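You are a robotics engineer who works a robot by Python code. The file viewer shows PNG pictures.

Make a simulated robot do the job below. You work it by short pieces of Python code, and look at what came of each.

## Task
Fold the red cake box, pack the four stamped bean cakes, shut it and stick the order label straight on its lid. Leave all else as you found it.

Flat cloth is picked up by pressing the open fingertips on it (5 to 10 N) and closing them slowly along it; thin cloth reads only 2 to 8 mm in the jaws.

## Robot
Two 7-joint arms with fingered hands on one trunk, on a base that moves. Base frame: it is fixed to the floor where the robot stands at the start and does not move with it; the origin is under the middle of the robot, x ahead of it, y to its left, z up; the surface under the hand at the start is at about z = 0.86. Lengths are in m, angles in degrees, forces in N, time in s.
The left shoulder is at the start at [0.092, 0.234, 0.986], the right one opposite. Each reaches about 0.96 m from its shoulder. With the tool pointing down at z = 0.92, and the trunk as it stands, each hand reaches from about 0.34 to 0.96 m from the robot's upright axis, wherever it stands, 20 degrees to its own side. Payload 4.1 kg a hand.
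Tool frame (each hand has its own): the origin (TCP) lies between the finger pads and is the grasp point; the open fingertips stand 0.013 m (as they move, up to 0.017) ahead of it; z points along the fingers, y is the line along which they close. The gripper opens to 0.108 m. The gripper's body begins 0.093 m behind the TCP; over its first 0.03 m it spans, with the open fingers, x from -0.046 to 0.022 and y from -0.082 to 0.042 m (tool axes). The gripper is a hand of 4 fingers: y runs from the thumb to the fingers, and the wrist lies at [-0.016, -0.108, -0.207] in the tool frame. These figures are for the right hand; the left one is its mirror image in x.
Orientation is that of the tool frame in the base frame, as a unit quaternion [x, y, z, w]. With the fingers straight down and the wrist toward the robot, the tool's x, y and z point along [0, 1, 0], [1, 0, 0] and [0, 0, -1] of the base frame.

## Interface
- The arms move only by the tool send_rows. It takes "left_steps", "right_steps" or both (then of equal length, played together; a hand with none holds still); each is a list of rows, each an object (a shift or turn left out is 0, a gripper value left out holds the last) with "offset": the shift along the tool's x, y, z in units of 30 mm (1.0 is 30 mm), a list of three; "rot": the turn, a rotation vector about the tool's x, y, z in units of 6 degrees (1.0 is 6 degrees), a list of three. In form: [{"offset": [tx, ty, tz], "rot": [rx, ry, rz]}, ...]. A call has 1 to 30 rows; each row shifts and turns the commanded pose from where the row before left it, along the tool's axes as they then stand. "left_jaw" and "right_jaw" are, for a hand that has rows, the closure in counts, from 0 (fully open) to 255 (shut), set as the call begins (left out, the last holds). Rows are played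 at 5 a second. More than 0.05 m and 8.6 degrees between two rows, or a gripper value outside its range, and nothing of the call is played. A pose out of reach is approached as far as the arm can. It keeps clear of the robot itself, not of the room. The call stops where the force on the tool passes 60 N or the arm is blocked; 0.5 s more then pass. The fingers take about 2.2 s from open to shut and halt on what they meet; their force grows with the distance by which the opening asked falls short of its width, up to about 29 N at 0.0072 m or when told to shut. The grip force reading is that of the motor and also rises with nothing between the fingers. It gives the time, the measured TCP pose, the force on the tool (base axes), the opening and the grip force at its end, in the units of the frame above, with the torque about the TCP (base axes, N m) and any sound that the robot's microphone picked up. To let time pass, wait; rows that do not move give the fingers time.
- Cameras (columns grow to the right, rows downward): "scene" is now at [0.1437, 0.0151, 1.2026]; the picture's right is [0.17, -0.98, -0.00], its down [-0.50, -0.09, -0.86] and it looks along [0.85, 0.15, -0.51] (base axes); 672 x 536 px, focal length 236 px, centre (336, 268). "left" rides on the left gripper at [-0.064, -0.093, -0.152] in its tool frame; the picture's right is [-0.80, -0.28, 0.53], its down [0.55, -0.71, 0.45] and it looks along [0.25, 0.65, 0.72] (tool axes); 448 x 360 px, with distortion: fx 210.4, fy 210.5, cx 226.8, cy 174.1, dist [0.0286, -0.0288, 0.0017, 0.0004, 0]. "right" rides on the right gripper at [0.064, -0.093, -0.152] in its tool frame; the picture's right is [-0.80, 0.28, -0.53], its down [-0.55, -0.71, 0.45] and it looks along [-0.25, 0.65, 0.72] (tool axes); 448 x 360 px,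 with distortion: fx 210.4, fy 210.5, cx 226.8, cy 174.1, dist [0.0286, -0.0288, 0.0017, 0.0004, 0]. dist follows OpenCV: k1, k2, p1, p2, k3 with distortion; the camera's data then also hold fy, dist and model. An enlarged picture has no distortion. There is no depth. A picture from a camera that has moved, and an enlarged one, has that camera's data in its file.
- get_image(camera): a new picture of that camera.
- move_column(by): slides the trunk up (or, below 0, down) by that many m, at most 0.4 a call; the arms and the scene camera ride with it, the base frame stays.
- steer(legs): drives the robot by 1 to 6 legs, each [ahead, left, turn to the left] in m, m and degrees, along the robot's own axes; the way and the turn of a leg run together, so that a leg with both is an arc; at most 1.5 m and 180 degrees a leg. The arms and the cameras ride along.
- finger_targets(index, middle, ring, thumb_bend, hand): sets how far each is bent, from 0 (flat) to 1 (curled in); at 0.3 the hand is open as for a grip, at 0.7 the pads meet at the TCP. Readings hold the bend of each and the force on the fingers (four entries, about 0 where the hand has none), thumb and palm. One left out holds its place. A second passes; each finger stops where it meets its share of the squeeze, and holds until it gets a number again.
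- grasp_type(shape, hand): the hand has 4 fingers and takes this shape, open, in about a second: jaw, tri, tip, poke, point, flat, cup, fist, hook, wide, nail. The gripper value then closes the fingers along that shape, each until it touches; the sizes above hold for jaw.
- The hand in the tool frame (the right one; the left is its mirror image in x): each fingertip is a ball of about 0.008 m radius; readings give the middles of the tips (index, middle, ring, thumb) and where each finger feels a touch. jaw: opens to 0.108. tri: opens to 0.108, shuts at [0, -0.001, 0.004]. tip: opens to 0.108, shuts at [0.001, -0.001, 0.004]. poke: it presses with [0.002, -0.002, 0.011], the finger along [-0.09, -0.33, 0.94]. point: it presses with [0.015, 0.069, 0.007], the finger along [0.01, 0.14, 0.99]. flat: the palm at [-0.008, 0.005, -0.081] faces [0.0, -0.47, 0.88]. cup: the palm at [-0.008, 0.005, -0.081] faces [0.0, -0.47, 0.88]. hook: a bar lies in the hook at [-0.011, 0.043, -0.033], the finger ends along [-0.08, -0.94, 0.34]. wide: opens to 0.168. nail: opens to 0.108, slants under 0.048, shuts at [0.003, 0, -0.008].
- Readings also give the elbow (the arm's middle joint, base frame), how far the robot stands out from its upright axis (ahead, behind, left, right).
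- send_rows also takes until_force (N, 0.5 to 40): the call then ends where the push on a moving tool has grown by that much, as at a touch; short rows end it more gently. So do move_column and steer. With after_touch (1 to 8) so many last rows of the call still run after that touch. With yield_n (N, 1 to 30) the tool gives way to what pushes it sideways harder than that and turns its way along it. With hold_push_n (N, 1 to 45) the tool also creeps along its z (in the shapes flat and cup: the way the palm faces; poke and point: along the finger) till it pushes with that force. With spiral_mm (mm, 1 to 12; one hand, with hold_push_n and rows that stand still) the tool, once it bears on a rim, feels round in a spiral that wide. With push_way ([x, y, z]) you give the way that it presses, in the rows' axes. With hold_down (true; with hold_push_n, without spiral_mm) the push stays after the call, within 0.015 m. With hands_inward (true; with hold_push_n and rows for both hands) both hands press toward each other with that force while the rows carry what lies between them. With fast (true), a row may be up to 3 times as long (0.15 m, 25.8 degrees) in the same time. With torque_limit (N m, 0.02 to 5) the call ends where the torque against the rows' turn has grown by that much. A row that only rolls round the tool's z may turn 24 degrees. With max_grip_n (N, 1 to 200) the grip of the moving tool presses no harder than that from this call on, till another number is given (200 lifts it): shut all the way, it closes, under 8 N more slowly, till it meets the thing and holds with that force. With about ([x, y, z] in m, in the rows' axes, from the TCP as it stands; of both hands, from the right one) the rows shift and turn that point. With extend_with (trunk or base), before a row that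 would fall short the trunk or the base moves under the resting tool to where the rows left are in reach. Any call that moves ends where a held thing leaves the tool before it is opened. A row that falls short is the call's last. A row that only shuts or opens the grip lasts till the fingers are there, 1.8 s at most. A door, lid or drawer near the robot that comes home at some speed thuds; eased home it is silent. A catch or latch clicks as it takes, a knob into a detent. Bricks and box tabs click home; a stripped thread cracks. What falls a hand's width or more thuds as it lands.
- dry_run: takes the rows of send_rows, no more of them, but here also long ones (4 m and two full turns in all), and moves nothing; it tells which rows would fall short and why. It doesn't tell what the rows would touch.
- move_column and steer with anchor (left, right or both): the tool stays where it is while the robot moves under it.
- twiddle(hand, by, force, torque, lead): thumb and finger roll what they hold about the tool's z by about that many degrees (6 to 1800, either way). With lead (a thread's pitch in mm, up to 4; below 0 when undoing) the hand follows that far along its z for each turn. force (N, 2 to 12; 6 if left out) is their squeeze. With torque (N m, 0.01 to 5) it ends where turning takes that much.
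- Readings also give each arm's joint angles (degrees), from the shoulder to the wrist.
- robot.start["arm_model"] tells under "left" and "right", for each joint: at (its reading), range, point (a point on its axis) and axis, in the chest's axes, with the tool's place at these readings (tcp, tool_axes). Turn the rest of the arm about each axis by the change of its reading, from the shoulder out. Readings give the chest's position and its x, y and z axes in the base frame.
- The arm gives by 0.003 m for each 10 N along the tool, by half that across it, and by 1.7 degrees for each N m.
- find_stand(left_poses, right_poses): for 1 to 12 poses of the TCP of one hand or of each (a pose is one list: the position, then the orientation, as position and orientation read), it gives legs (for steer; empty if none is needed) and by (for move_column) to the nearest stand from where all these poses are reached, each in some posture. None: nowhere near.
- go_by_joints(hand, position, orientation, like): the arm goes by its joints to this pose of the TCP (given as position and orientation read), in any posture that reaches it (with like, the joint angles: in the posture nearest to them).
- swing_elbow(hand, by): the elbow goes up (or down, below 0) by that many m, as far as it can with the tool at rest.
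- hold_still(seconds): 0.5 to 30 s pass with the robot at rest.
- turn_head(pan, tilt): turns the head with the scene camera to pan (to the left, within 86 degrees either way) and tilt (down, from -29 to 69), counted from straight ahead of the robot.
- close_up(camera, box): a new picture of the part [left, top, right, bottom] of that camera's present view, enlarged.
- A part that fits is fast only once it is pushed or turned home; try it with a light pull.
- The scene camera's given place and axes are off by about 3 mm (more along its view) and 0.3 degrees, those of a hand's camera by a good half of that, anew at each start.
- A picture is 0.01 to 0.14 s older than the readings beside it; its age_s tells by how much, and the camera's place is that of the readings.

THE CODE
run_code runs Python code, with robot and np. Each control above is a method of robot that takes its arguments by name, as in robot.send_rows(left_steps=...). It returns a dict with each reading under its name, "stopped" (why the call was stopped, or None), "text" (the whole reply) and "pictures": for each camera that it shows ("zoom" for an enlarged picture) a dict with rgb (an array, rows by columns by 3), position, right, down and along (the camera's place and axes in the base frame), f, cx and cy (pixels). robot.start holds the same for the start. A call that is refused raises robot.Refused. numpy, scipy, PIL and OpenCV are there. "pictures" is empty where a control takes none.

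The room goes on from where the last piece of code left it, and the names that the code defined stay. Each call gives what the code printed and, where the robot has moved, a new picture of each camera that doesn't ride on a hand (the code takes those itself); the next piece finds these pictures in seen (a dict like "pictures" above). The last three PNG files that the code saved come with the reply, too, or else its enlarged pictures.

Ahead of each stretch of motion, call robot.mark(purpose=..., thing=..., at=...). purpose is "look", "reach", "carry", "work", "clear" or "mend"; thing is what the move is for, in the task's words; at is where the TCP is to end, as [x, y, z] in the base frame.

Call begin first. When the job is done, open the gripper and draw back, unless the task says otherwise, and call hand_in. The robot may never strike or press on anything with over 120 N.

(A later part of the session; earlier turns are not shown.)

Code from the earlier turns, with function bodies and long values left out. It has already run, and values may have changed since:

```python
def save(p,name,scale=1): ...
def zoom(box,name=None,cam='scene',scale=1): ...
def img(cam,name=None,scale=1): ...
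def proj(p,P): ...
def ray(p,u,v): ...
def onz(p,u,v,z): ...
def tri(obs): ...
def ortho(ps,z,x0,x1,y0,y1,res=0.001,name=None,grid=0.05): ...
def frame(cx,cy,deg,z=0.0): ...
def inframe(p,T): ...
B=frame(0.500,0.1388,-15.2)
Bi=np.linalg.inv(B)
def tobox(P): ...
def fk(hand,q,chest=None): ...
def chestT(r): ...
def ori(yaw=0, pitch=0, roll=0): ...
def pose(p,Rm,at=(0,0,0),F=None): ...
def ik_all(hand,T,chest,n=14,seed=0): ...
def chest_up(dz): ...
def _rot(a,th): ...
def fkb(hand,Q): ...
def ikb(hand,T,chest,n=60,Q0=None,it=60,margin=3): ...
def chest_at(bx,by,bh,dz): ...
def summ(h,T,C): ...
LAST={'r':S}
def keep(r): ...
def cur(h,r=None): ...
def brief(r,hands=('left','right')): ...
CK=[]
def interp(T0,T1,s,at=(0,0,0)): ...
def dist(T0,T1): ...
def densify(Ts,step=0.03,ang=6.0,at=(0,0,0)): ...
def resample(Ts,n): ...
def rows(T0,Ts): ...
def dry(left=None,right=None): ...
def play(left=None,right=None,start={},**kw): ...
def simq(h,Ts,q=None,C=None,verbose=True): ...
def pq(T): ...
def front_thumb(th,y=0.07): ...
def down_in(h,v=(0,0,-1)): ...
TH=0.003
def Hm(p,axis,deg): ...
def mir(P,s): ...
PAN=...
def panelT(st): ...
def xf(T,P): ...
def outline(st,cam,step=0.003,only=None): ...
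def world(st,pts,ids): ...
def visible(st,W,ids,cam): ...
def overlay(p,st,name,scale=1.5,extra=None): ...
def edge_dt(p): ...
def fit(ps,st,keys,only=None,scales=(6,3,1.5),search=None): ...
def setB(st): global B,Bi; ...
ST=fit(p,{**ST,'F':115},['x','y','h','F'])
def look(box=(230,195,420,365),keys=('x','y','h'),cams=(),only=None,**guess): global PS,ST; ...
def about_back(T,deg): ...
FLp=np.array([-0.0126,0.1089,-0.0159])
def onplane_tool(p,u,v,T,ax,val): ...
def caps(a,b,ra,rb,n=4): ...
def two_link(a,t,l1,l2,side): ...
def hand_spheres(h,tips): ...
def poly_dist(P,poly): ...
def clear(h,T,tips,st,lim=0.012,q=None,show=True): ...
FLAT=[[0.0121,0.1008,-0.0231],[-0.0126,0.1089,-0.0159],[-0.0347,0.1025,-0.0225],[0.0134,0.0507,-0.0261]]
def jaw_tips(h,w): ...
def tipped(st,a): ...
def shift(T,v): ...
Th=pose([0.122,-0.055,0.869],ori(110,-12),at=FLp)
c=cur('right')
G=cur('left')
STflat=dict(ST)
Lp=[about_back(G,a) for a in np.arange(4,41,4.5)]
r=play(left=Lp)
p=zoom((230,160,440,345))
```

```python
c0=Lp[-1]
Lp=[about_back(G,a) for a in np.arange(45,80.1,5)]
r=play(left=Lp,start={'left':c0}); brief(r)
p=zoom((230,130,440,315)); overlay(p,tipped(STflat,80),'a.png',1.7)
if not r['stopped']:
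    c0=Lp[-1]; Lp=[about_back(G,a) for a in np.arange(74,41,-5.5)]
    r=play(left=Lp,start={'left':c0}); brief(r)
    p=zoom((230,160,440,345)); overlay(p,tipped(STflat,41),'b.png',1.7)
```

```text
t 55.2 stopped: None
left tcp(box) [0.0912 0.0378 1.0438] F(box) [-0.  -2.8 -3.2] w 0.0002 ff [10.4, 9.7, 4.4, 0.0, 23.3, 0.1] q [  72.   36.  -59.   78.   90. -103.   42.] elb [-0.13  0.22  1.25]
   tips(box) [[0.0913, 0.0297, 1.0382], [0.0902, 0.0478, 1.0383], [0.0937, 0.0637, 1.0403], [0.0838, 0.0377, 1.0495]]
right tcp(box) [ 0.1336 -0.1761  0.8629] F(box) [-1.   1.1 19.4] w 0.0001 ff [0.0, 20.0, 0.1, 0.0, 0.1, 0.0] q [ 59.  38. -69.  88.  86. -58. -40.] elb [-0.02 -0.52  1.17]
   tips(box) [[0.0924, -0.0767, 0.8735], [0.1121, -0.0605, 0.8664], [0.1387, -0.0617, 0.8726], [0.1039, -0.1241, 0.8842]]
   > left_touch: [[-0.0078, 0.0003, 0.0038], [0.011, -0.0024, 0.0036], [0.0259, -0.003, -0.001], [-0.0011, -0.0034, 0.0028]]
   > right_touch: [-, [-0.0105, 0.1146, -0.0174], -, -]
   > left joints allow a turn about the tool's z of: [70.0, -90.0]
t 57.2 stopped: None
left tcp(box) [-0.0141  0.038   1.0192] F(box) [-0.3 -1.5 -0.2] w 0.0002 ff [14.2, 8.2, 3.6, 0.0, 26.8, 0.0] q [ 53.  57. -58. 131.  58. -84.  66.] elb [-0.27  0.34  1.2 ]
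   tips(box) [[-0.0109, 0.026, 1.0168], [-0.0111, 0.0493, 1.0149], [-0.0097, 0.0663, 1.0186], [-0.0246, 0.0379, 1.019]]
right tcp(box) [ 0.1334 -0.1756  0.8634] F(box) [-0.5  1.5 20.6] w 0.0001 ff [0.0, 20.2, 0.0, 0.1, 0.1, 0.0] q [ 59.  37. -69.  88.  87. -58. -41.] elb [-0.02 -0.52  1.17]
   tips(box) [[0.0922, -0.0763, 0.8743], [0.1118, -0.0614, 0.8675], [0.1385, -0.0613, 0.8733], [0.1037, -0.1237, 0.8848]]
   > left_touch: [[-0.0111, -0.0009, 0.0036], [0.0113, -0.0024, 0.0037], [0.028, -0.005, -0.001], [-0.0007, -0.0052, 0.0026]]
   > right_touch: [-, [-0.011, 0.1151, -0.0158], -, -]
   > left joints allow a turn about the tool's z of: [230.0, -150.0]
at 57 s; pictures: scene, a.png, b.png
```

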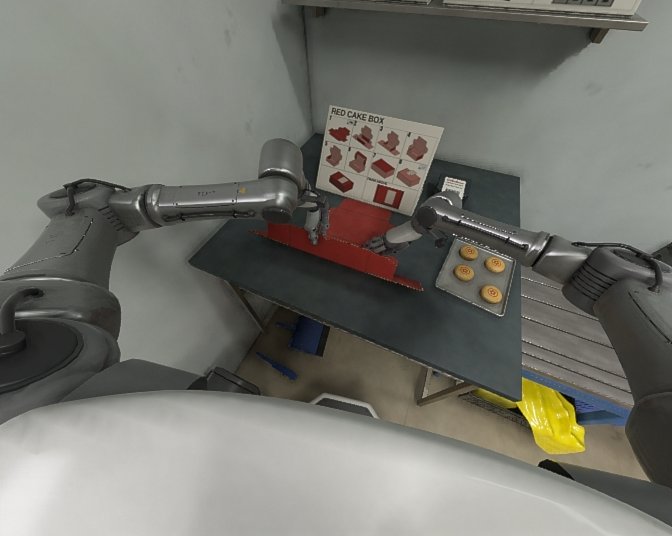

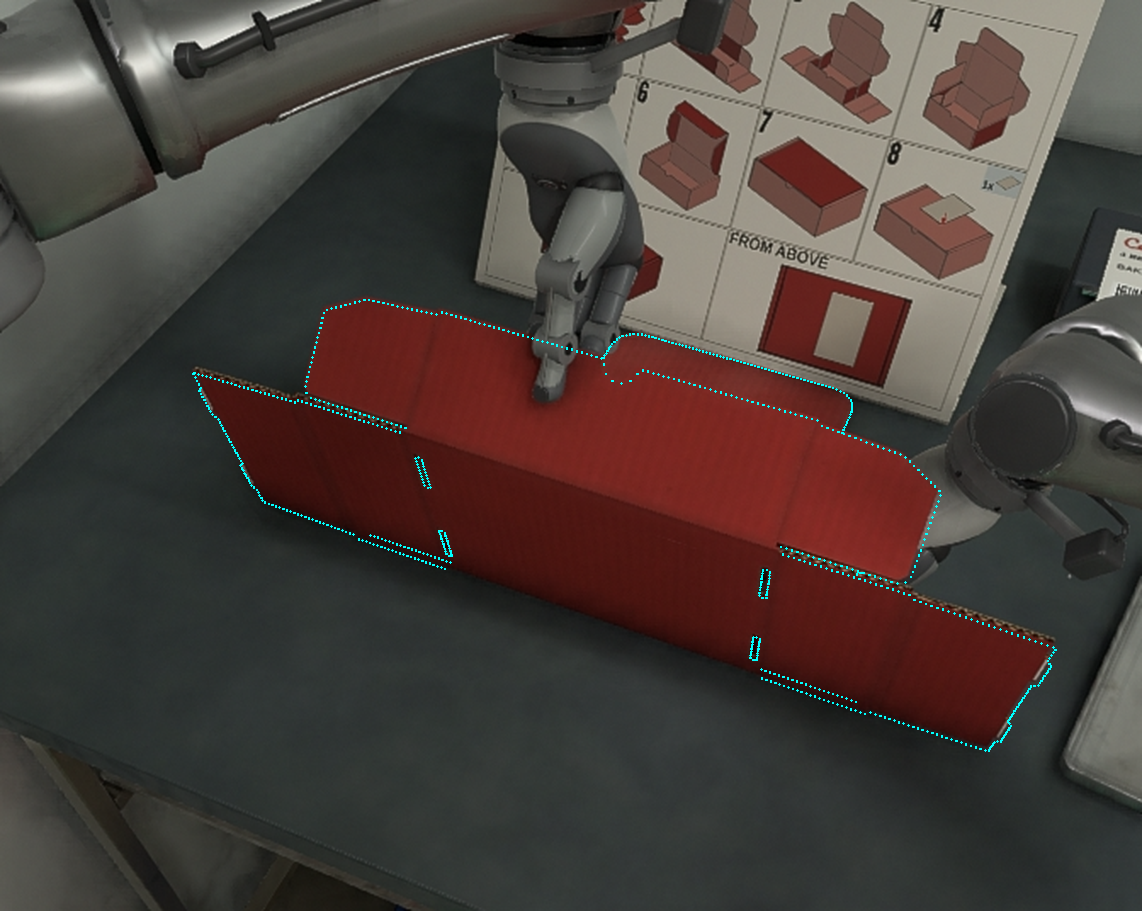

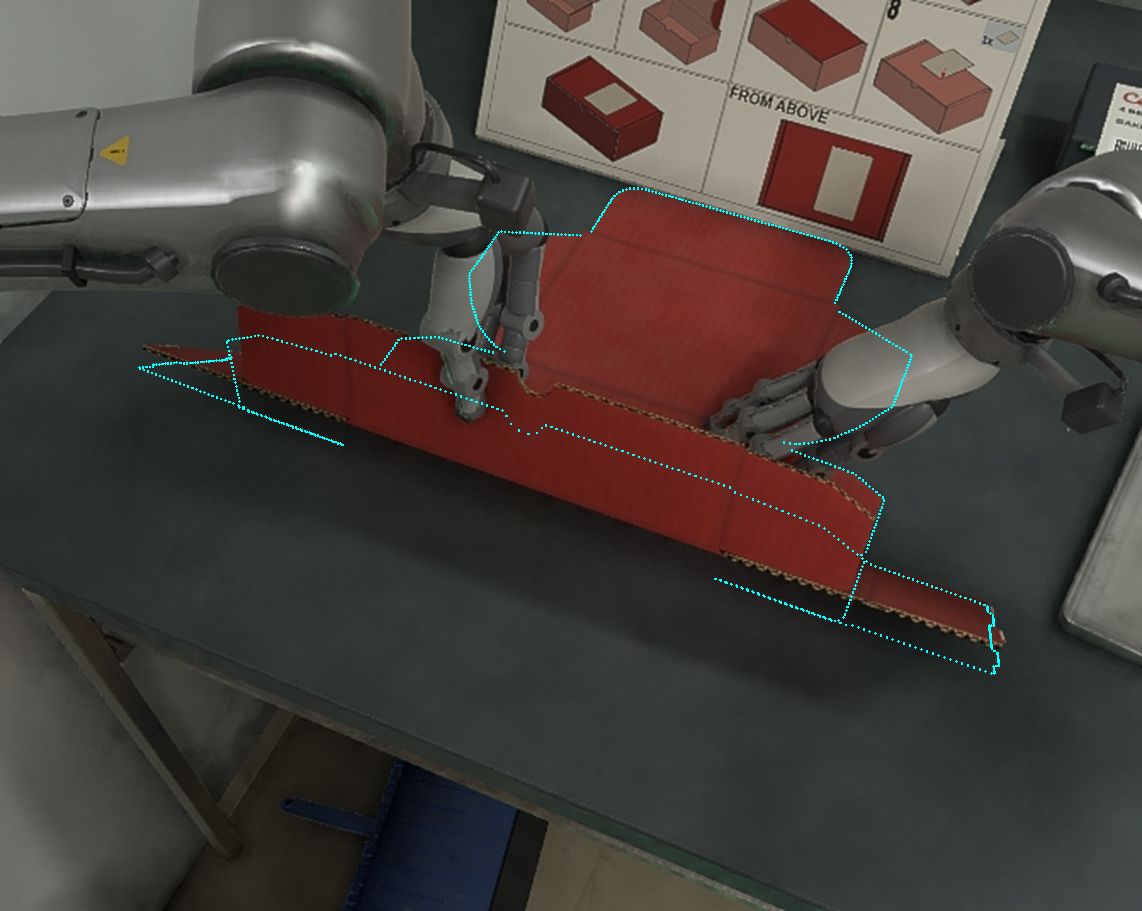

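```python
cL=Lp[-1]
robot.mark(purpose='clear',thing='back wall of the red cake box',at=pose([0.17,-0.22,0.92],ori(100,20),at=FLp)[:3,3].tolist())
r=keep(robot.send_rows(right_steps=[{}]*7,hold_push_n=1,push_way=down_in('right'))); brief(r,['right'])
c=cur('right'); r=play(right=[shift(c,(0,0,z)) for z in (0.003,0.006,0.01,0.015,0.022,0.03)]); brief(r)
```

```text
t 59.2 stopped: None
right tcp(box) [ 0.1321 -0.1757  0.8754] F(box) [-0.7  3.9  7.4] w 0.0001 ff [0.0, 7.5, 0.0, 0.0, 0.0, 0.0] q [ 60.  37. -70.  89.  86. -61. -37.] elb [-0.02 -0.52  1.18]
   tips(box) [[0.091, -0.0759, 0.8808], [0.1128, -0.0683, 0.8676], [0.1373, -0.061, 0.8792], [0.1024, -0.1227, 0.8939]]
   > left_mean force: [-0.56, -2.72, -0.53]
   > left_touch: [[-0.0111, -0.001, 0.005], [0.012, -0.0018, 0.0038], [0.0272, -0.0032, -0.0008], [-0.0006, -0.0042, 0.0017]]
   > right_mean force: [-0.17, 4.74, 9.93]
   > right_touch: [-, [-0.0107, 0.1092, -0.0088], -, -]
   > right joints allow a turn about the tool's z of: [140.0, -140.0]
t 61.0 stopped: None
left tcp(box) [-0.0131  0.0385  1.0185] F(box) [-0.5 -0.5 -0.3] w 0.0002 ff [10.2, 10.4, 3.4, 0.0, 24.4, 0.0] q [ 53.  57. -58. 131.  58. -84.  66.] elb [-0.27  0.34  1.21]
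   tips(box) [[-0.0112, 0.03, 1.0137], [-0.0102, 0.0466, 1.0144], [-0.0093, 0.0661, 1.0168], [-0.0225, 0.0381, 1.0192]]
right tcp(box) [ 0.1323 -0.1785  0.9024] F(box) [-0.5  0.2  0.2] w 0.0001 ff [0.0, 0.1, 0.1, 0.1, 0.1, 0.0] q [ 62.  39. -70.  92.  86. -64. -35.] elb [-0.01 -0.52  1.19]
   tips(box) [[0.0911, -0.0786, 0.9051], [0.1121, -0.0644, 0.8972], [0.1373, -0.0637, 0.9033], [0.1025, -0.1251, 0.9194]]
   > left_touch: [[-0.0081, -0.0016, 0.0041], [0.0083, -0.0021, 0.0029], [0.0276, -0.003, -0.0008], [-0.0011, -0.0041, 0.0015]]
   > right joints allow a turn about the tool's z of: [130.0, -140.0]
at 61 s; pictures: scene
```

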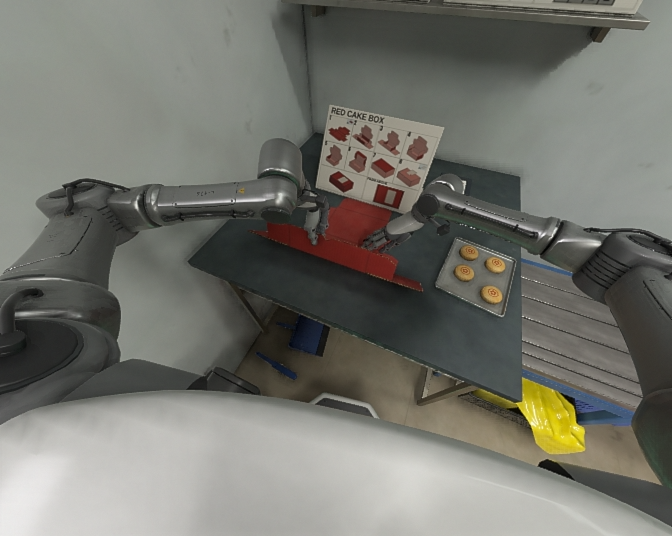

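```python
def normal_out(st,k): return -panelT(st)[k][:3,2]
def touch_pose(h,st,k,pt,Rm,tips,ref,others=(),gap=0.0):
    # put fingertip `ref` on panel k at flat-blank point pt (outer side), then back off until no part of the hand cuts k/others
    Ts=panelT(st); n=-Ts[k][:3,2]; F=frame(st['x'],st['y'],st['h'])
    T=np.eye(4); T[:3,:3]=F[:3,:3]@Rm; T[:3,3]=xf(Ts[k],[pt[0],pt[1],0])+n*(0.008+TH/2)-T[:3,:3]@np.array(tips[ref])
    Sp,N=hand_spheres(h,tips)
    for i in range(120):
        W=xf(T,Sp[:,:3]); bad=None
        for kk in (k,)+tuple(others):
            P=xf(np.linalg.inv(Ts[kk]),W); d=poly_dist(P,PAN[kk][3]); inside=np.abs(d-np.abs(P[:,2]))<1e-9
            d=np.where(inside&(P[:,2]>0),-d,d)-Sp[:,3]-TH/2
            if d.min()<-0.0004: bad=(kk,str(N[d.argmin()]))
        if not bad: break
        last=bad; T[:3,3]+=n*0.001
    T[:3,3]+=n*gap
    return T,(i,last if i else None)
def moved(st,dx,dy,dh=0):
    p=xf(frame(st['x'],st['y'],st['h']),[dx,dy,0]); return {**st,'x':p[0],'y':p[1],'h':st['h']+dh}
C=chestT(LAST['r']); qR=LAST['r']['right_joint angles']; qL=LAST['r']['left_joint angles']
def back_path(st):
    out=[]
    for K,r_,y,yaw,pit in [(36,0.15,-0.06,92,22),(50,0.14,-0.06,95,18),(65,0.125,-0.06,98,12),(80,0.11,-0.06,100,5),(95,0.095,-0.06,102,-2),(110,0.08,-0.06,102,-8),(125,0.064,-0.06,100,-12),(140,0.062,-0.06,95,-15),(160,0.062,-0.06,92,-15)]:
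        s={**st,'K':K}; k='lid' if r_>0.073 else 'K'
        T,info=touch_pose('right',s,k,(0.077+r_,y),ori(yaw,pit),FLAT,0 if K<130 else 1,others=('K','lid','dR','eKR'))
        out.append((K,T,info,s))
    return out
for dx,dy in[(-0.01,0),(-0.04,-0.03)]:
    st=moved(STflat,dx,dy); print('---',dx,dy); q=qR
    for K,T,info,s in back_path(st):
        Q,el=ikb('right',T,C,Q0=[q])
        if len(Q): q=Q[0]
        print(K,info,Q.round(),[c for c in clear('right',T,FLAT,s,0.01,q=q) if c[0]<0 or c[1]=='table'])
    F=frame(st['x'],st['y'],st['h'])
    Th=pose([-0.03,-0.01,0.868],ori(0,-3),at=(0.01,0.0626,0.004),F=F)
    Q,el=ikb('left',Th,C,Q0=[qL]); print('hold',Q.round(),[tobox(e).round(2) for e in el])
    for K in(115,120,125): print(K,clear('left',Th,jaw_tips('left',0.108),{**st,'K':K},0.01,q=Q[0] if len(Q) else None))
```

```text
--- -0.01 0
36 (34, ('dR', 'palm')) [[ 53.  27. -47.  53. 113. -55. -76.]] []
50 (27, ('dR', 'palm')) [[ 54.  34. -53.  68. 110. -52. -64.]] []
65 (15, ('dR', 'palm')) [[ 57.  40. -60.  83. 104. -50. -51.]] []
80 (3, ('lid', 'index')) [[ 60.  44. -66.  95.  97. -49. -38.]] []
95 (0, None) [[ 63.  45. -71. 101.  90. -52. -29.]] []
110 (0, None) [[ 65.  44. -75. 104.  84. -54. -21.]] []
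125 (0, None) [[ 65.  43. -78. 106.  78. -55. -13.]] []
140 (9, ('lid', 'index tip')) [[ 65.  45. -80. 116.  70. -58.   2.]] []
160 (0, None) [[ 62.  44. -82. 118.  63. -58.   9.]] []
hold [[ 31.  47. -77. 135.   5. -84.  80.]] [array([-0.34,  0.3 ,  1.07])]
115 [(-2, 'floor', 'index tip'), (-2, 'floor', 'middle tip'), (2, 'floor', 'ring tip'), (2, 'table', 'index tip'), (2, 'table', 'middle tip'), (6, 'table', 'ring tip'), (7, 'floor', 'index')]
120 [(-2, 'floor', 'index tip'), (-2, 'floor', 'middle tip'), (2, 'floor', 'ring tip'), (2, 'table', 'index tip'), (2, 'table', 'middle tip'), (6, 'table', 'ring tip'), (7, 'floor', 'index')]
125 [(-2, 'floor', 'index tip'), (-2, 'floor', 'middle tip'), (2, 'floor', 'ring tip'), (2, 'table', 'index tip'), (2, 'table', 'middle tip'), (6, 'table', 'ring tip'), (7, 'floor', 'index')]
--- -0.04 -0.03
36 (34, ('dR', 'palm')) [[ 48.  34. -49.  67. 113. -51. -71.]] []
50 (27, ('dR', 'palm')) [[ 50.  40. -54.  80. 109. -49. -60.]] []
65 (15, ('dR', 'palm')) [[ 53.  46. -60.  93. 103. -48. -48.]] []
80 (3, ('lid', 'index')) [[ 57.  50. -66. 104.  94. -48. -34.]] []
95 (0, None) [[ 60.  50. -71. 109.  87. -51. -26.]] []
110 (0, None) [[ 62.  49. -75. 113.  80. -54. -17.]] []
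125 (0, None) [[ 62.  47. -77. 114.  74. -56. -10.]] []
140 (9, ('lid', 'index tip')) [[ 61.  49. -79. 123.  66. -60.   4.]] []
160 (0, None) [[ 57.  48. -80. 125.  59. -60.  11.]] []
hold [[ 25.  42. -77. 137.  -0. -91.  77.]] [array([-0.36,  0.27,  1.03])]
115 [(-2, 'floor', 'index tip'), (-2, 'floor', 'middle tip'), (2, 'floor', 'ring tip'), (2, 'table', 'index tip'), (2, 'table', 'middle tip'), (6, 'table', 'ring tip'), (7, 'floor', 'index')]
120 [(-2, 'floor', 'index tip'), (-2, 'floor', 'middle tip'), (2, 'floor', 'ring tip'), (2, 'table', 'index tip'), (2, 'table', 'middle tip'), (6, 'table', 'ring tip'), (7, 'floor', 'index')]
125 [(-2, 'floor', 'index tip'), (-2, 'floor', 'middle tip'), (2, 'floor', 'ring tip'), (2, 'table', 'index tip'), (2, 'table', 'middle tip'), (6, 'table', 'ring tip'), (7, 'floor', 'index')]
at 61 s; pictures: none, as the robot has not moved
```

```python
Tw=pose([0.165,-0.235,0.925],ori(92,20),at=FLp)
Rp=resample([cur('right'),pose([0.125,-0.12,0.915],ori(104,-6),at=FLp),Tw],9)
robot.mark(purpose='reach',thing='back wall of the red cake box (get under the lid)',at=Tw[:3,3].tolist())
r=play(right=Rp); brief(r,['right'])
p=zoom((230,160,440,345)); st=fit(p,tipped(STflat,46.5),['x','y','h']); overlay(p,st,'a.png',1.7)
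angs=np.linspace(46.5,0.4,10)[1:]
Lp=[shift(about_back(G,a),np.array([-0.025,-0.015,0])*s) for a,s in zip(angs,np.linspace(0,1,10)[1:])]
robot.mark(purpose='carry',thing='red cake box (lay the floor down)',at=Lp[-1][:3,3].tolist())
r=play(left=Lp,start={'left':cL}); brief(r)
ST=moved(STflat,-0.025,-0.015)
look(box=(230,160,440,345),keys=['x','y','h','F','K','lid'],cams=['right'],K=33)
```

```text
t 63.5 stopped: None
right tcp(box) [ 0.1552 -0.3319  0.873 ] F(box) [0.7 0.1 0.2] w 0.0001 ff [0.0, 0.0, 0.0, 0.0, 0.1, 0.1] q [ 37.  54. -44.  85. 118. -54. -72.] elb [-0.11 -0.67  1.13]
   tips(box) [[0.1406, -0.2439, 0.9339], [0.1644, -0.2324, 0.9318], [0.1891, -0.2404, 0.9336], [0.14, -0.2918, 0.9197]]
   > left_touch: [[-0.0105, -0.0005, 0.0037], [0.0087, -0.0014, 0.0035], [0.0277, -0.0021, -0.001], [-0.0011, -0.0043, 0.0018]]
   > right joints allow a turn about the tool's z of: [30.0, -130.0]
fit {'x': 0.5623, 'y': 0.1133, 'h': -11.3} inl 0.81
t 66.0 stopped: None
left tcp(box) [-0.1239  0.0217  0.9063] F(box) [ 0.3 -1.   0.1] w 0.0002 ff [9.2, 10.4, 3.3, 0.1, 22.6, 0.0] q [-23.  24. -34. 135. -21. -40.  29.] elb [-0.64  0.12  0.97]
   tips(box) [[-0.1187, 0.0111, 0.9043], [-0.1181, 0.0298, 0.9056], [-0.1194, 0.0481, 0.9081], [-0.1309, 0.0213, 0.8999]]
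right tcp(box) [ 0.1541 -0.3332  0.8719] F(box) [-0.3 -0.5  0.1] w 0.0001 ff [0.0, 0.1, 0.0, 0.0, 0.1, 0.1] q [ 37.  54. -44.  84. 118. -54. -72.] elb [-0.11 -0.66  1.14]
   tips(box) [[0.1395, -0.245, 0.9327], [0.1633, -0.2335, 0.9306], [0.188, -0.2415, 0.9323], [0.1389, -0.2929, 0.9186]]
   > left_touch: [[-0.0101, -0.0007, 0.0042], [0.0088, -0.0009, 0.0028], [0.0268, -0.002, -0.0003], [-0.0014, -0.0038, 0.0025]]
   > left joints allow a turn about the tool's z of: [290.0, -30.0]
fit {'x': 0.507, 'y': 0.1044, 'h': -13.1, 'F': 61.3, 'K': 27.1, 'lid': -3.1} inl 0.80
at 66 s; pictures: scene, a.png, b.png
```

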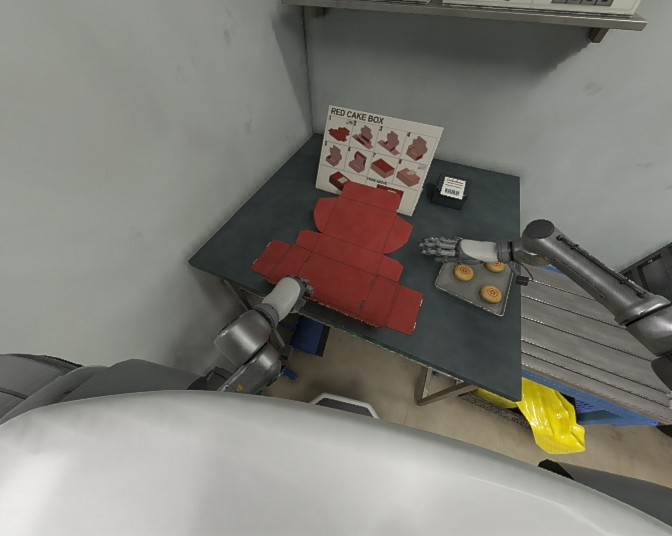

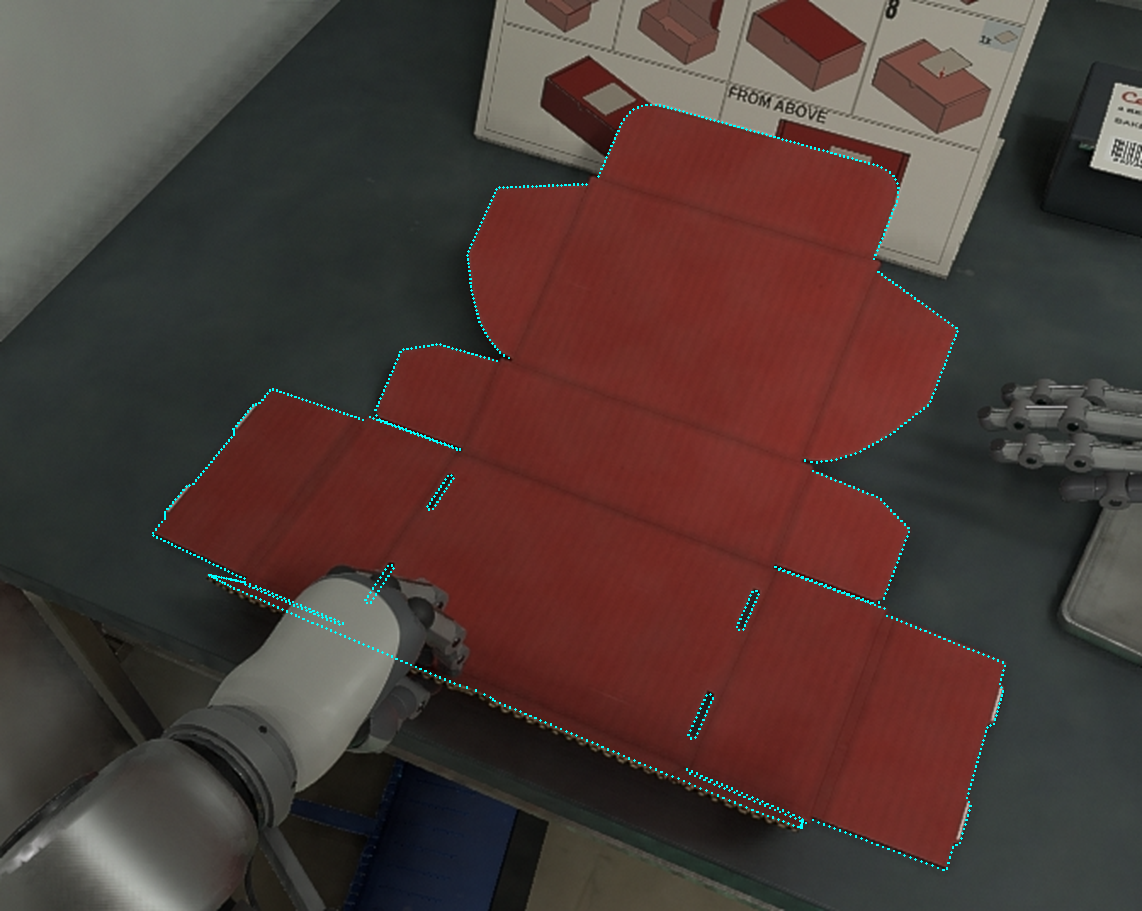

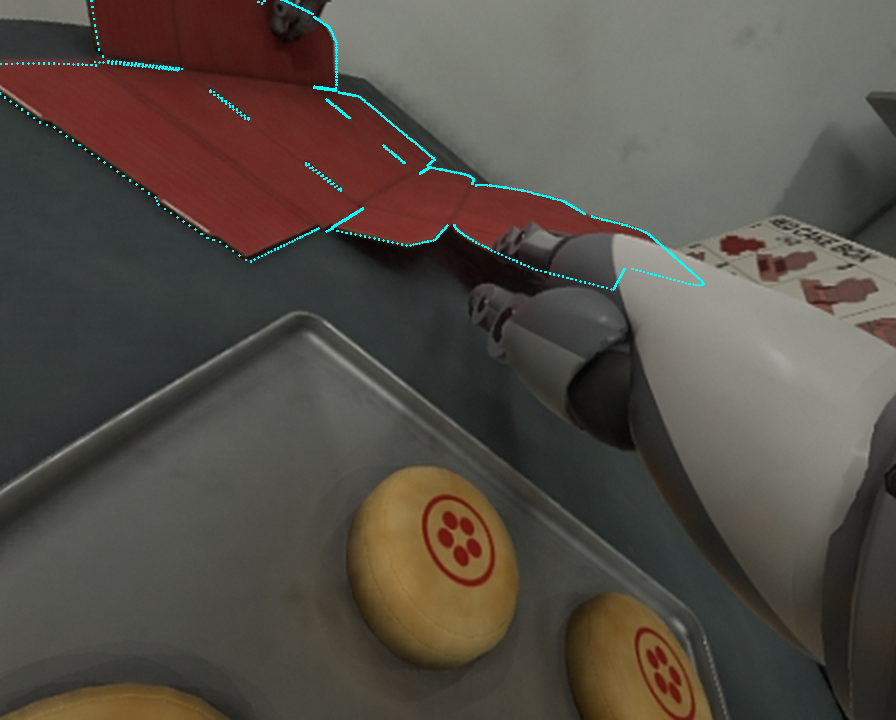

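```python
Th=pose([-0.028,-0.015,0.871],ori(0,-3),at=(0.01,0.0626,0.004))
c=cur('left')
mid=pose([-0.097,0.012,0.900],ori(0,14))
Lp=[c,c,c]+resample([c,mid,Th],9)
for i,T in enumerate(Lp): print(i,[x for x in clear('left',T,jaw_tips('left',min(0.108,0.01*(i+0.5))),ST,0.002)][:3])
dry(left=Lp)
```

```text
0 [(-2, 'F', 'thumb tip')]
1 []
2 []
3 []
4 []
5 []
6 []
7 []
8 []
9 []
10 []
11 [(1, 'floor', 'index tip'), (1, 'floor', 'middle tip')]
every row is in reach
left fingertips at the last pose, as now bent (base frame): [[0.416, 0.09, 0.873], [0.419, 0.108, 0.874], [0.422, 0.126, 0.878], [0.404, 0.101, 0.876]]
at 66 s; pictures: scene
```

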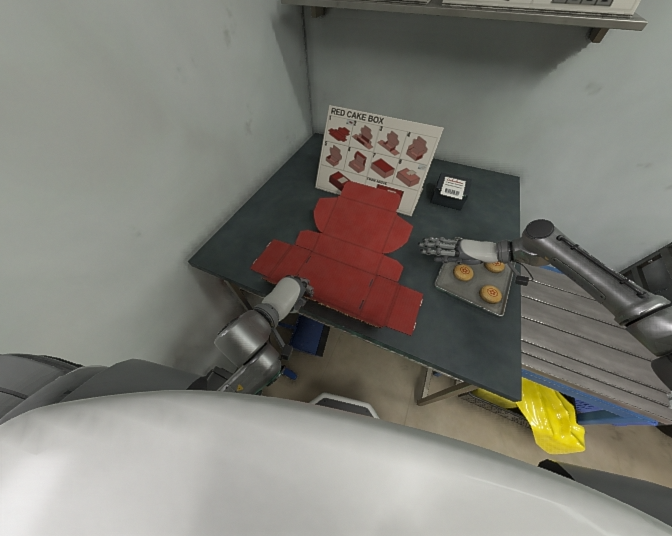

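```python
robot.mark(purpose='work',thing='red cake box floor (hold it down)',at=Th[:3,3].tolist())
r=play(left=Lp[1:],left_jaw=0); brief(r,['left'])
if r['left_width']>0.09 and not r['stopped']:
    r=keep(robot.send_rows(left_steps=[{}]*6,hold_push_n=16,push_way=down_in('left'),hold_down=True)); brief(r)
look(box=(230,160,440,345),keys=['x','y','h','F','K','lid'],cams=['left'])
```

```text
t 71.1 stopped: None
left tcp(box) [-0.0905 -0.0247  0.8779] F(box) [-0.5  0.5  3. ] w 0.1044 ff [0.1, 3.0, 0.0, 0.0, 0.0, 0.1] q [ -2.  12. -41. 133.  -9. -94.  28.] elb [-0.46  0.09  0.92]
   tips(box) [[-0.0288, -0.0343, 0.8706], [-0.0291, -0.0147, 0.8704], [-0.0285, 0.004, 0.8742], [-0.1514, -0.0185, 0.8796]]
   > left_touch: [-, [0.0115, 0.0636, 0.012], -, -]
   > left joints allow a turn about the tool's z of: [320.0, -50.0]
t 72.5 stopped: None
left tcp(box) [-0.0889 -0.026   0.8776] F(box) [-3.8  1.2 17.6] w 0.1043 ff [0.1, 16.9, 0.1, 0.1, 0.0, 0.0] q [ -3.  12. -42. 133. -11. -91.  28.] elb [-0.47  0.09  0.92]
   tips(box) [[-0.0271, -0.0354, 0.8722], [-0.0291, -0.0154, 0.8726], [-0.027, 0.0029, 0.8759], [-0.1499, -0.0202, 0.8774]]
right tcp(box) [ 0.1874 -0.3097  0.8721] F(box) [-1.1  0.4  0.2] w 0.0001 ff [0.1, 0.1, 0.1, 0.1, 0.1, 0.1] q [ 37.  54. -44.  84. 118. -54. -72.] elb [-0.07 -0.65  1.14]
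   tips(box) [[0.1706, -0.2219, 0.9329], [0.1941, -0.2098, 0.9308], [0.219, -0.2172, 0.9325], [0.1712, -0.2698, 0.9187]]
   > left_mean force: [-1.68, 2.22, 12.09]
   > left_touch: [-, [0.0112, 0.0615, 0.0132], -, -]
   > right_mean force: [0.07, 0.11, 0.21]
   > left joints allow a turn about the tool's z of: [320.0, -50.0]
fit {'x': 0.5085, 'y': 0.1051, 'h': -12.9, 'F': 57.9, 'K': 26.5, 'lid': -2.5} inl 0.76
at 73 s; pictures: scene, a.png, b.png
```

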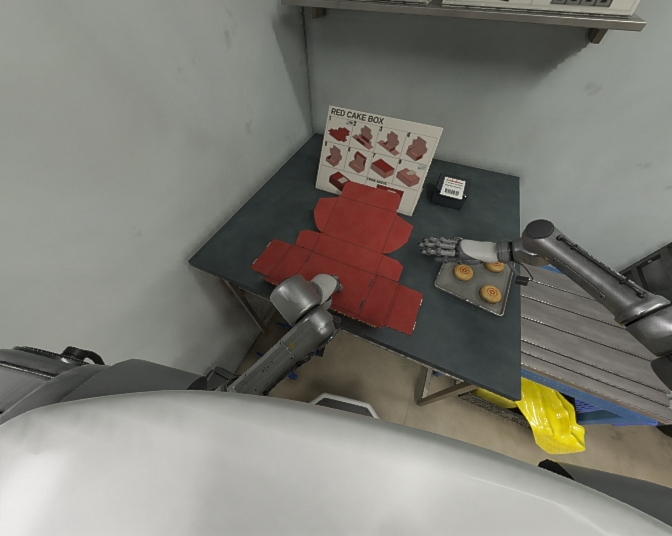

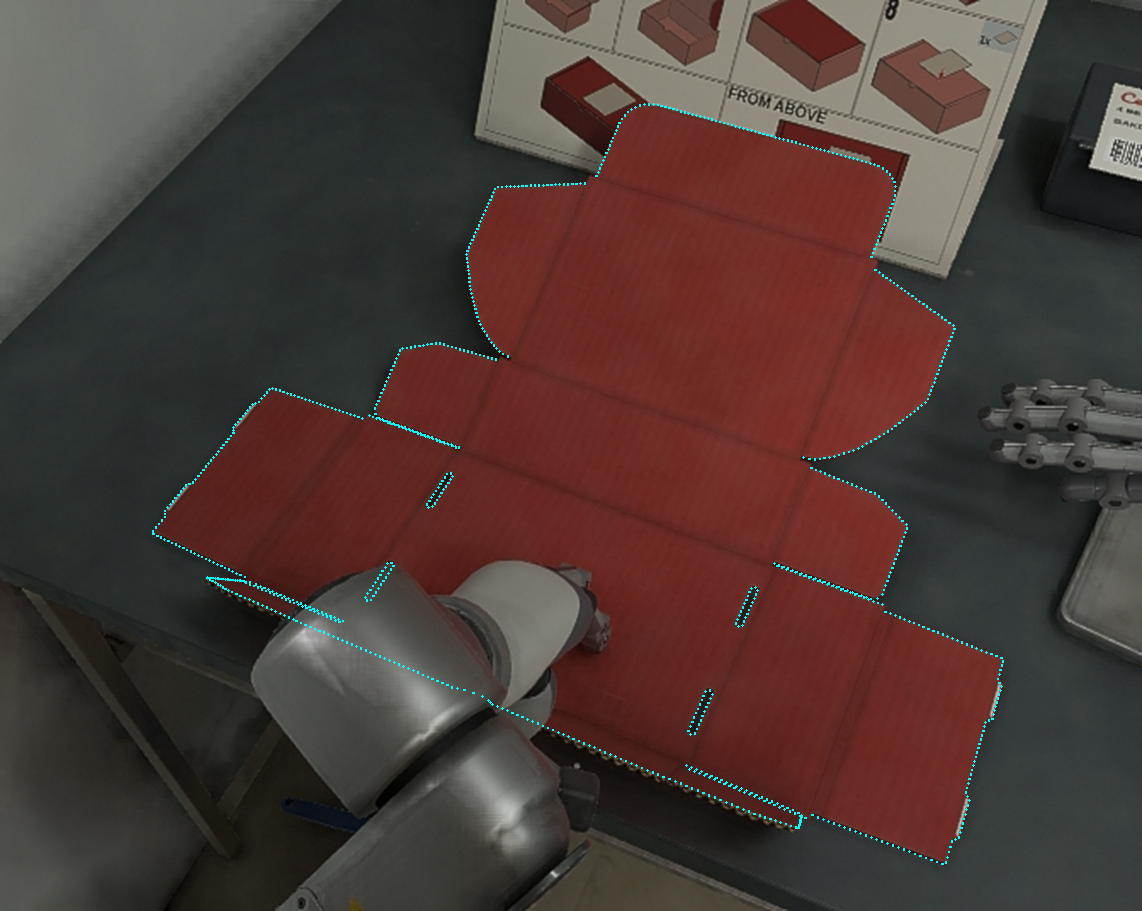

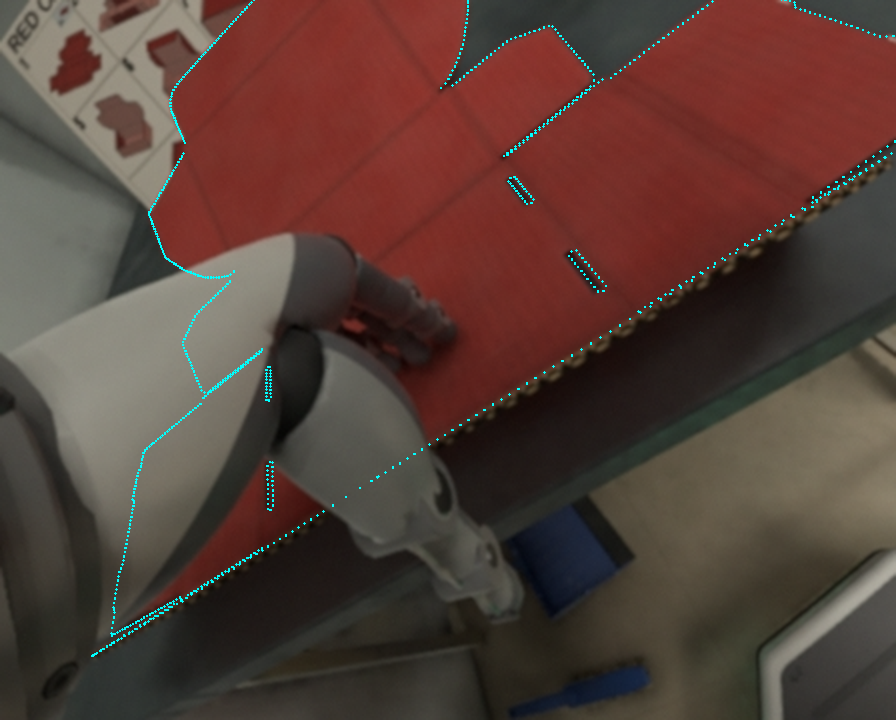

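```python
C=chestT(LAST['r']); qR=LAST['r']['right_joint angles']; qL=LAST['r']['left_joint angles']
def keyposes(st,keys):
    out=[]
    for K,lid,r_,y,yaw,pit,ref in keys:
        s={**st,'K':K,'lid':lid}; k='lid' if r_>0.073 else 'K'
        T,info=touch_pose('right',s,k,(0.077+r_,y),ori(yaw,pit),FLAT,ref,others=('K','lid','dR','eKR'))
        out.append((K,T,info,s))
    return out
KP=keyposes(ST,[(27,-2,0.205,-0.075,92,24,0),(38,8,0.185,-0.07,93,22,0),(52,10,0.16,-0.06,95,18,0),(66,8,0.138,-0.055,98,12,0),(80,7,0.118,-0.05,100,5,0),(95,6,0.098,-0.05,102,-2,0),(110,4,0.078,-0.05,102,-8,0),(123,3,0.060,-0.05,100,-12,0)])
q=qR
for K,T,info,s in KP:
    Q,el=ikb('right',T,C,Q0=[q]); q=Q[0] if len(Q) else q
    Sp,N=hand_spheres('right',FLAT); W=xf(T,Sp[:,:3]); Wb=xf(Bi,W); low=Wb[:,2]-Sp[:,3]
    print(K,info,tobox(xf(T,FLAT[0])).round(3),Q.round(),clear('right',T,FLAT,s,0.003,q=q),'low over tray %.3f'%low[Wb[:,1]<-0.27].min(),'min %.3f'%low.min())
for K in(120,125,130): print(K,[c for c in clear('left',cur('left'),LAST['r']['left_fingertips'],{**ST,'K':K,'lid':4},0.03,q=qL) if c[1] in('lid','tuck','K','dR','dL')])
print([tobox(c).round(3) for c in CK])
```

```text
27 (22, ('dR', 'index')) [ 0.275 -0.075  0.921] [[ 58.  23. -40.  32. 116. -65. -89.]] [(0, 'dR', 'index'), (3, 'lid', 'index')] low over tray 0.927 min 0.893
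38 (19, ('dR', 'index')) [ 0.233 -0.07   0.966] [[ 53.  36. -50.  67. 115. -53. -68.]] [(0, 'dR', 'index'), (2, 'lid', 'index')] low over tray 0.992 min 0.942
52 (15, ('dR', 'palm')) [ 0.184 -0.06   0.983] [[ 54.  43. -56.  83. 109. -47. -54.]] [(0, 'dR', 'palm'), (1, 'dR', 'index')] low over tray 1.026 min 0.963
66 (6, ('lid', 'index')) [ 0.14  -0.055  0.985] [[ 57.  46. -63.  94. 103. -46. -43.]] [(0, 'lid', 'index'), (1, 'dR', 'index'), (1, 'dR', 'palm')] low over tray 1.053 min 0.970
80 (0, None) [ 0.102 -0.05   0.977] [[ 61.  48. -69. 102.  95. -46. -32.]] [(0, 'lid', 'index'), (0, 'lid', 'index tip')] low over tray 1.071 min 0.962
95 (0, None) [ 0.075 -0.05   0.96 ] [[ 64.  47. -74. 106.  88. -49. -24.]] [(0, 'lid', 'index tip'), (2, 'lid', 'index')] low over tray 1.144 min 0.944
Traceback (most recent call last):
  File "code38", line 15, in <module>
    print(K,info,tobox(xf(T,FLAT[0])).round(3),Q.round(),clear('right',T,FLAT,s,0.003,q=q),'low over tray %.3f'%low[Wb[:,1]<-0.27].min(),'min %.3f'%low.min())
                                                                                                                ~~~~~~~~~~~~~~~~~~~~~~^^
ValueError: zero-size array to reduction operation minimum which has no identity
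at 73 s; pictures: none, as the robot has not moved
```

```python
KP=keyposes(ST,[(27,-2,0.19,-0.075,92,24,0),(38,8,0.178,-0.07,93,22,0),(52,10,0.158,-0.06,95,18,0),(66,8,0.138,-0.055,98,12,0),(80,7,0.118,-0.05,100,5,0),(95,6,0.098,-0.05,102,-2,0),(110,4,0.078,-0.05,102,-8,0),(123,3,0.060,-0.05,100,-12,0)])
Tin=shift(KP[0][1],(0,0,-0.003))
Tout=shift(Tin,(0,-0.135,0.012))
path=densify([cur('right'),Tout,Tin],0.025)
CKb=np.array([tobox(c) for c in CK])
def cake_clear(h,T,tips):
    Sp,N=hand_spheres(h,tips); Wb=xf(Bi@T,Sp[:,:3]); out=1
    for c in CKb:
        dr=np.maximum(np.linalg.norm(Wb[:,:2]-c[:2],axis=1)-0.03,0); dz=np.maximum(Wb[:,2]-0.889,0); out=min(out,(np.hypot(dr,dz)-Sp[:,3]).min())
    return round(out,3)
for T in path: print(tobox(xf(T,FLAT[0])).round(3),clear('right',T,FLAT,ST,0.004),cake_clear('right',T,FLAT))
for K,T,info,s in KP[-2:]: print(K,info,tobox(xf(T,FLAT[0])).round(3),clear('right',T,FLAT,s,0.003))
for K in(120,125,130): print(K,[c for c in clear('left',cur('left'),LAST['r']['left_fingertips'],{**ST,'K':K,'lid':4},0.03,q=qL) if c[1] in('lid','tuck','K','dR','dL')])
dry(right=[Tout,Tin]+[k[1] for k in KP])
```

```text
[ 0.192 -0.222  0.926] [] 0.016
[ 0.216 -0.218  0.924] [] 0.019
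[ 0.239 -0.214  0.922] [] 0.022
[ 0.263 -0.21   0.92 ] [] 0.014
[ 0.263 -0.187  0.918] [] 0.022
[ 0.263 -0.165  0.916] [] 0.03
[ 0.263 -0.142  0.914] [] 0.031
[ 0.263 -0.12   0.912] [(1, 'dR', 'index')] 0.032
[ 0.263 -0.097  0.91 ] [(0, 'dR', 'index')] 0.039
[ 0.263 -0.075  0.908] [(-1, 'dR', 'index'), (2, 'dR', 'palm')] 0.041
110 (0, None) [ 0.059 -0.05   0.938] [(0, 'lid', 'index tip'), (1, 'K', 'index tip')]
123 (0, None) [ 0.052 -0.05   0.916] [(0, 'K', 'index tip')]
120 []
125 []
130 [(6, 'tuck', 'wrist')]
every row is in reach
right fingertips at the last pose, as now bent (base frame): [[0.551, 0.05, 0.917], [0.576, 0.057, 0.91], [0.599, 0.049, 0.916], [0.547, 0.002, 0.931]]
at 73 s; pictures: scene
```

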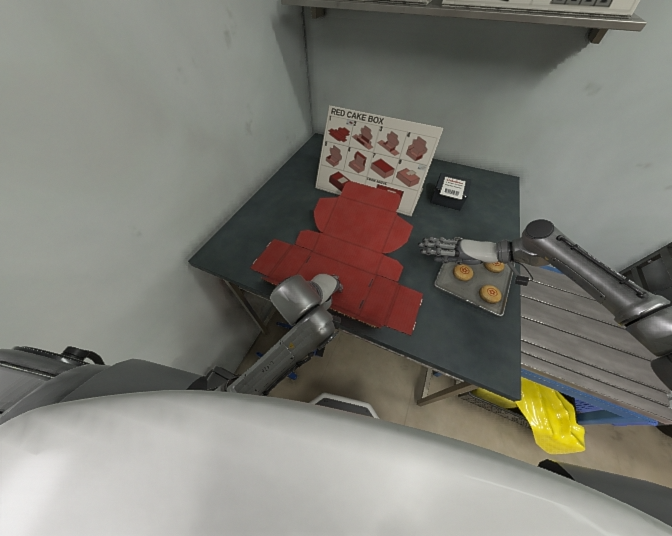

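```python
Tout=shift(Tin,(-0.005,-0.122,0.014))
robot.mark(purpose='reach',thing='back wall of the red cake box (get under the lid)',at=Tin[:3,3].tolist())
path=densify([cur('right'),Tout,Tin],0.025)
r=play(right=path); brief(r)
img('right','c.png',2)
if not r['stopped']:
    robot.mark(purpose='work',thing='back wall of the red cake box (fold up)',at=KP[-1][1][:3,3].tolist())
    P2=densify([Tin]+[k[1] for k in KP[1:5]],0.02,5)
    r=play(right=P2,start={'right':Tin}); brief(r)
    look(box=(230,130,440,345),keys=['x','y','h','K','lid','dR'],cams=['left'],K=80,lid=7)
```

```text
t 75.5 stopped: None
left tcp(box) [-0.0907 -0.0263  0.8763] F(box) [-6.3  1.  15.6] w 0.1044 ff [0.0, 15.6, 0.1, 0.1, 0.0, 0.0] q [ -3.  12. -42. 133. -11. -91.  28.] elb [-0.47  0.09  0.92]
   tips(box) [[-0.0289, -0.036, 0.8708], [-0.0275, -0.0173, 0.8713], [-0.0287, 0.0023, 0.8745], [-0.1517, -0.0201, 0.8762]]
right tcp(box) [ 0.2818 -0.1544  0.8452] F(box) [-0.2 -0.2  0.9] w 0.0001 ff [0.0, 0.1, 0.0, 0.0, 0.1, 0.0] q [ 54.  25. -42.  41. 115. -61. -85.] elb [ 0.   -0.44  1.12]
   tips(box) [[0.2673, -0.0699, 0.911], [0.2911, -0.0583, 0.9095], [0.3158, -0.0664, 0.9108], [0.2667, -0.1169, 0.8941]]
   > left_touch: [-, [0.0116, 0.0661, 0.0119], -, -]
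   > right joints allow a turn about the tool's z of: [30.0, 0.0]
t 78.4 stopped: None
left tcp(box) [-0.0896 -0.0265  0.8784] F(box) [-3.3  1.3 15. ] w 0.1044 ff [0.0, 15.3, 0.0, 0.0, 0.1, 0.0] q [ -3.  12. -42. 133. -10. -91.  28.] elb [-0.47  0.09  0.92]
   tips(box) [[-0.0278, -0.0364, 0.873], [-0.0279, -0.0161, 0.8729], [-0.0275, 0.0019, 0.8767], [-0.1505, -0.0202, 0.8782]]
right tcp(box) [ 0.1339 -0.1433  0.9444] F(box) [0.8 0.3 0.4] w 0.0001 ff [1.5, 0.1, 0.0, 0.0, 0.0, 0.0] q [ 59.  47. -66. 102.  93. -48. -31.] elb [ 0.01 -0.56  1.2 ]
   tips(box) [[0.1055, -0.0456, 0.9804], [0.1277, -0.0316, 0.9749], [0.1531, -0.0354, 0.9788], [0.1117, -0.0949, 0.9788]]
   > left_touch: [-, [0.0122, 0.065, 0.0112], -, -]
   > right_touch: [[0.0178, 0.105, -0.0285], -, -, -]
   > right joints allow a turn about the tool's z of: [130.0, -160.0]
fit {'x': 0.5092, 'y': 0.1051, 'h': -12.6, 'K': 77.3, 'lid': 6.3, 'dR': 2.9} inl 0.67
at 78 s; pictures: scene, c.png, a.png, b.png
```

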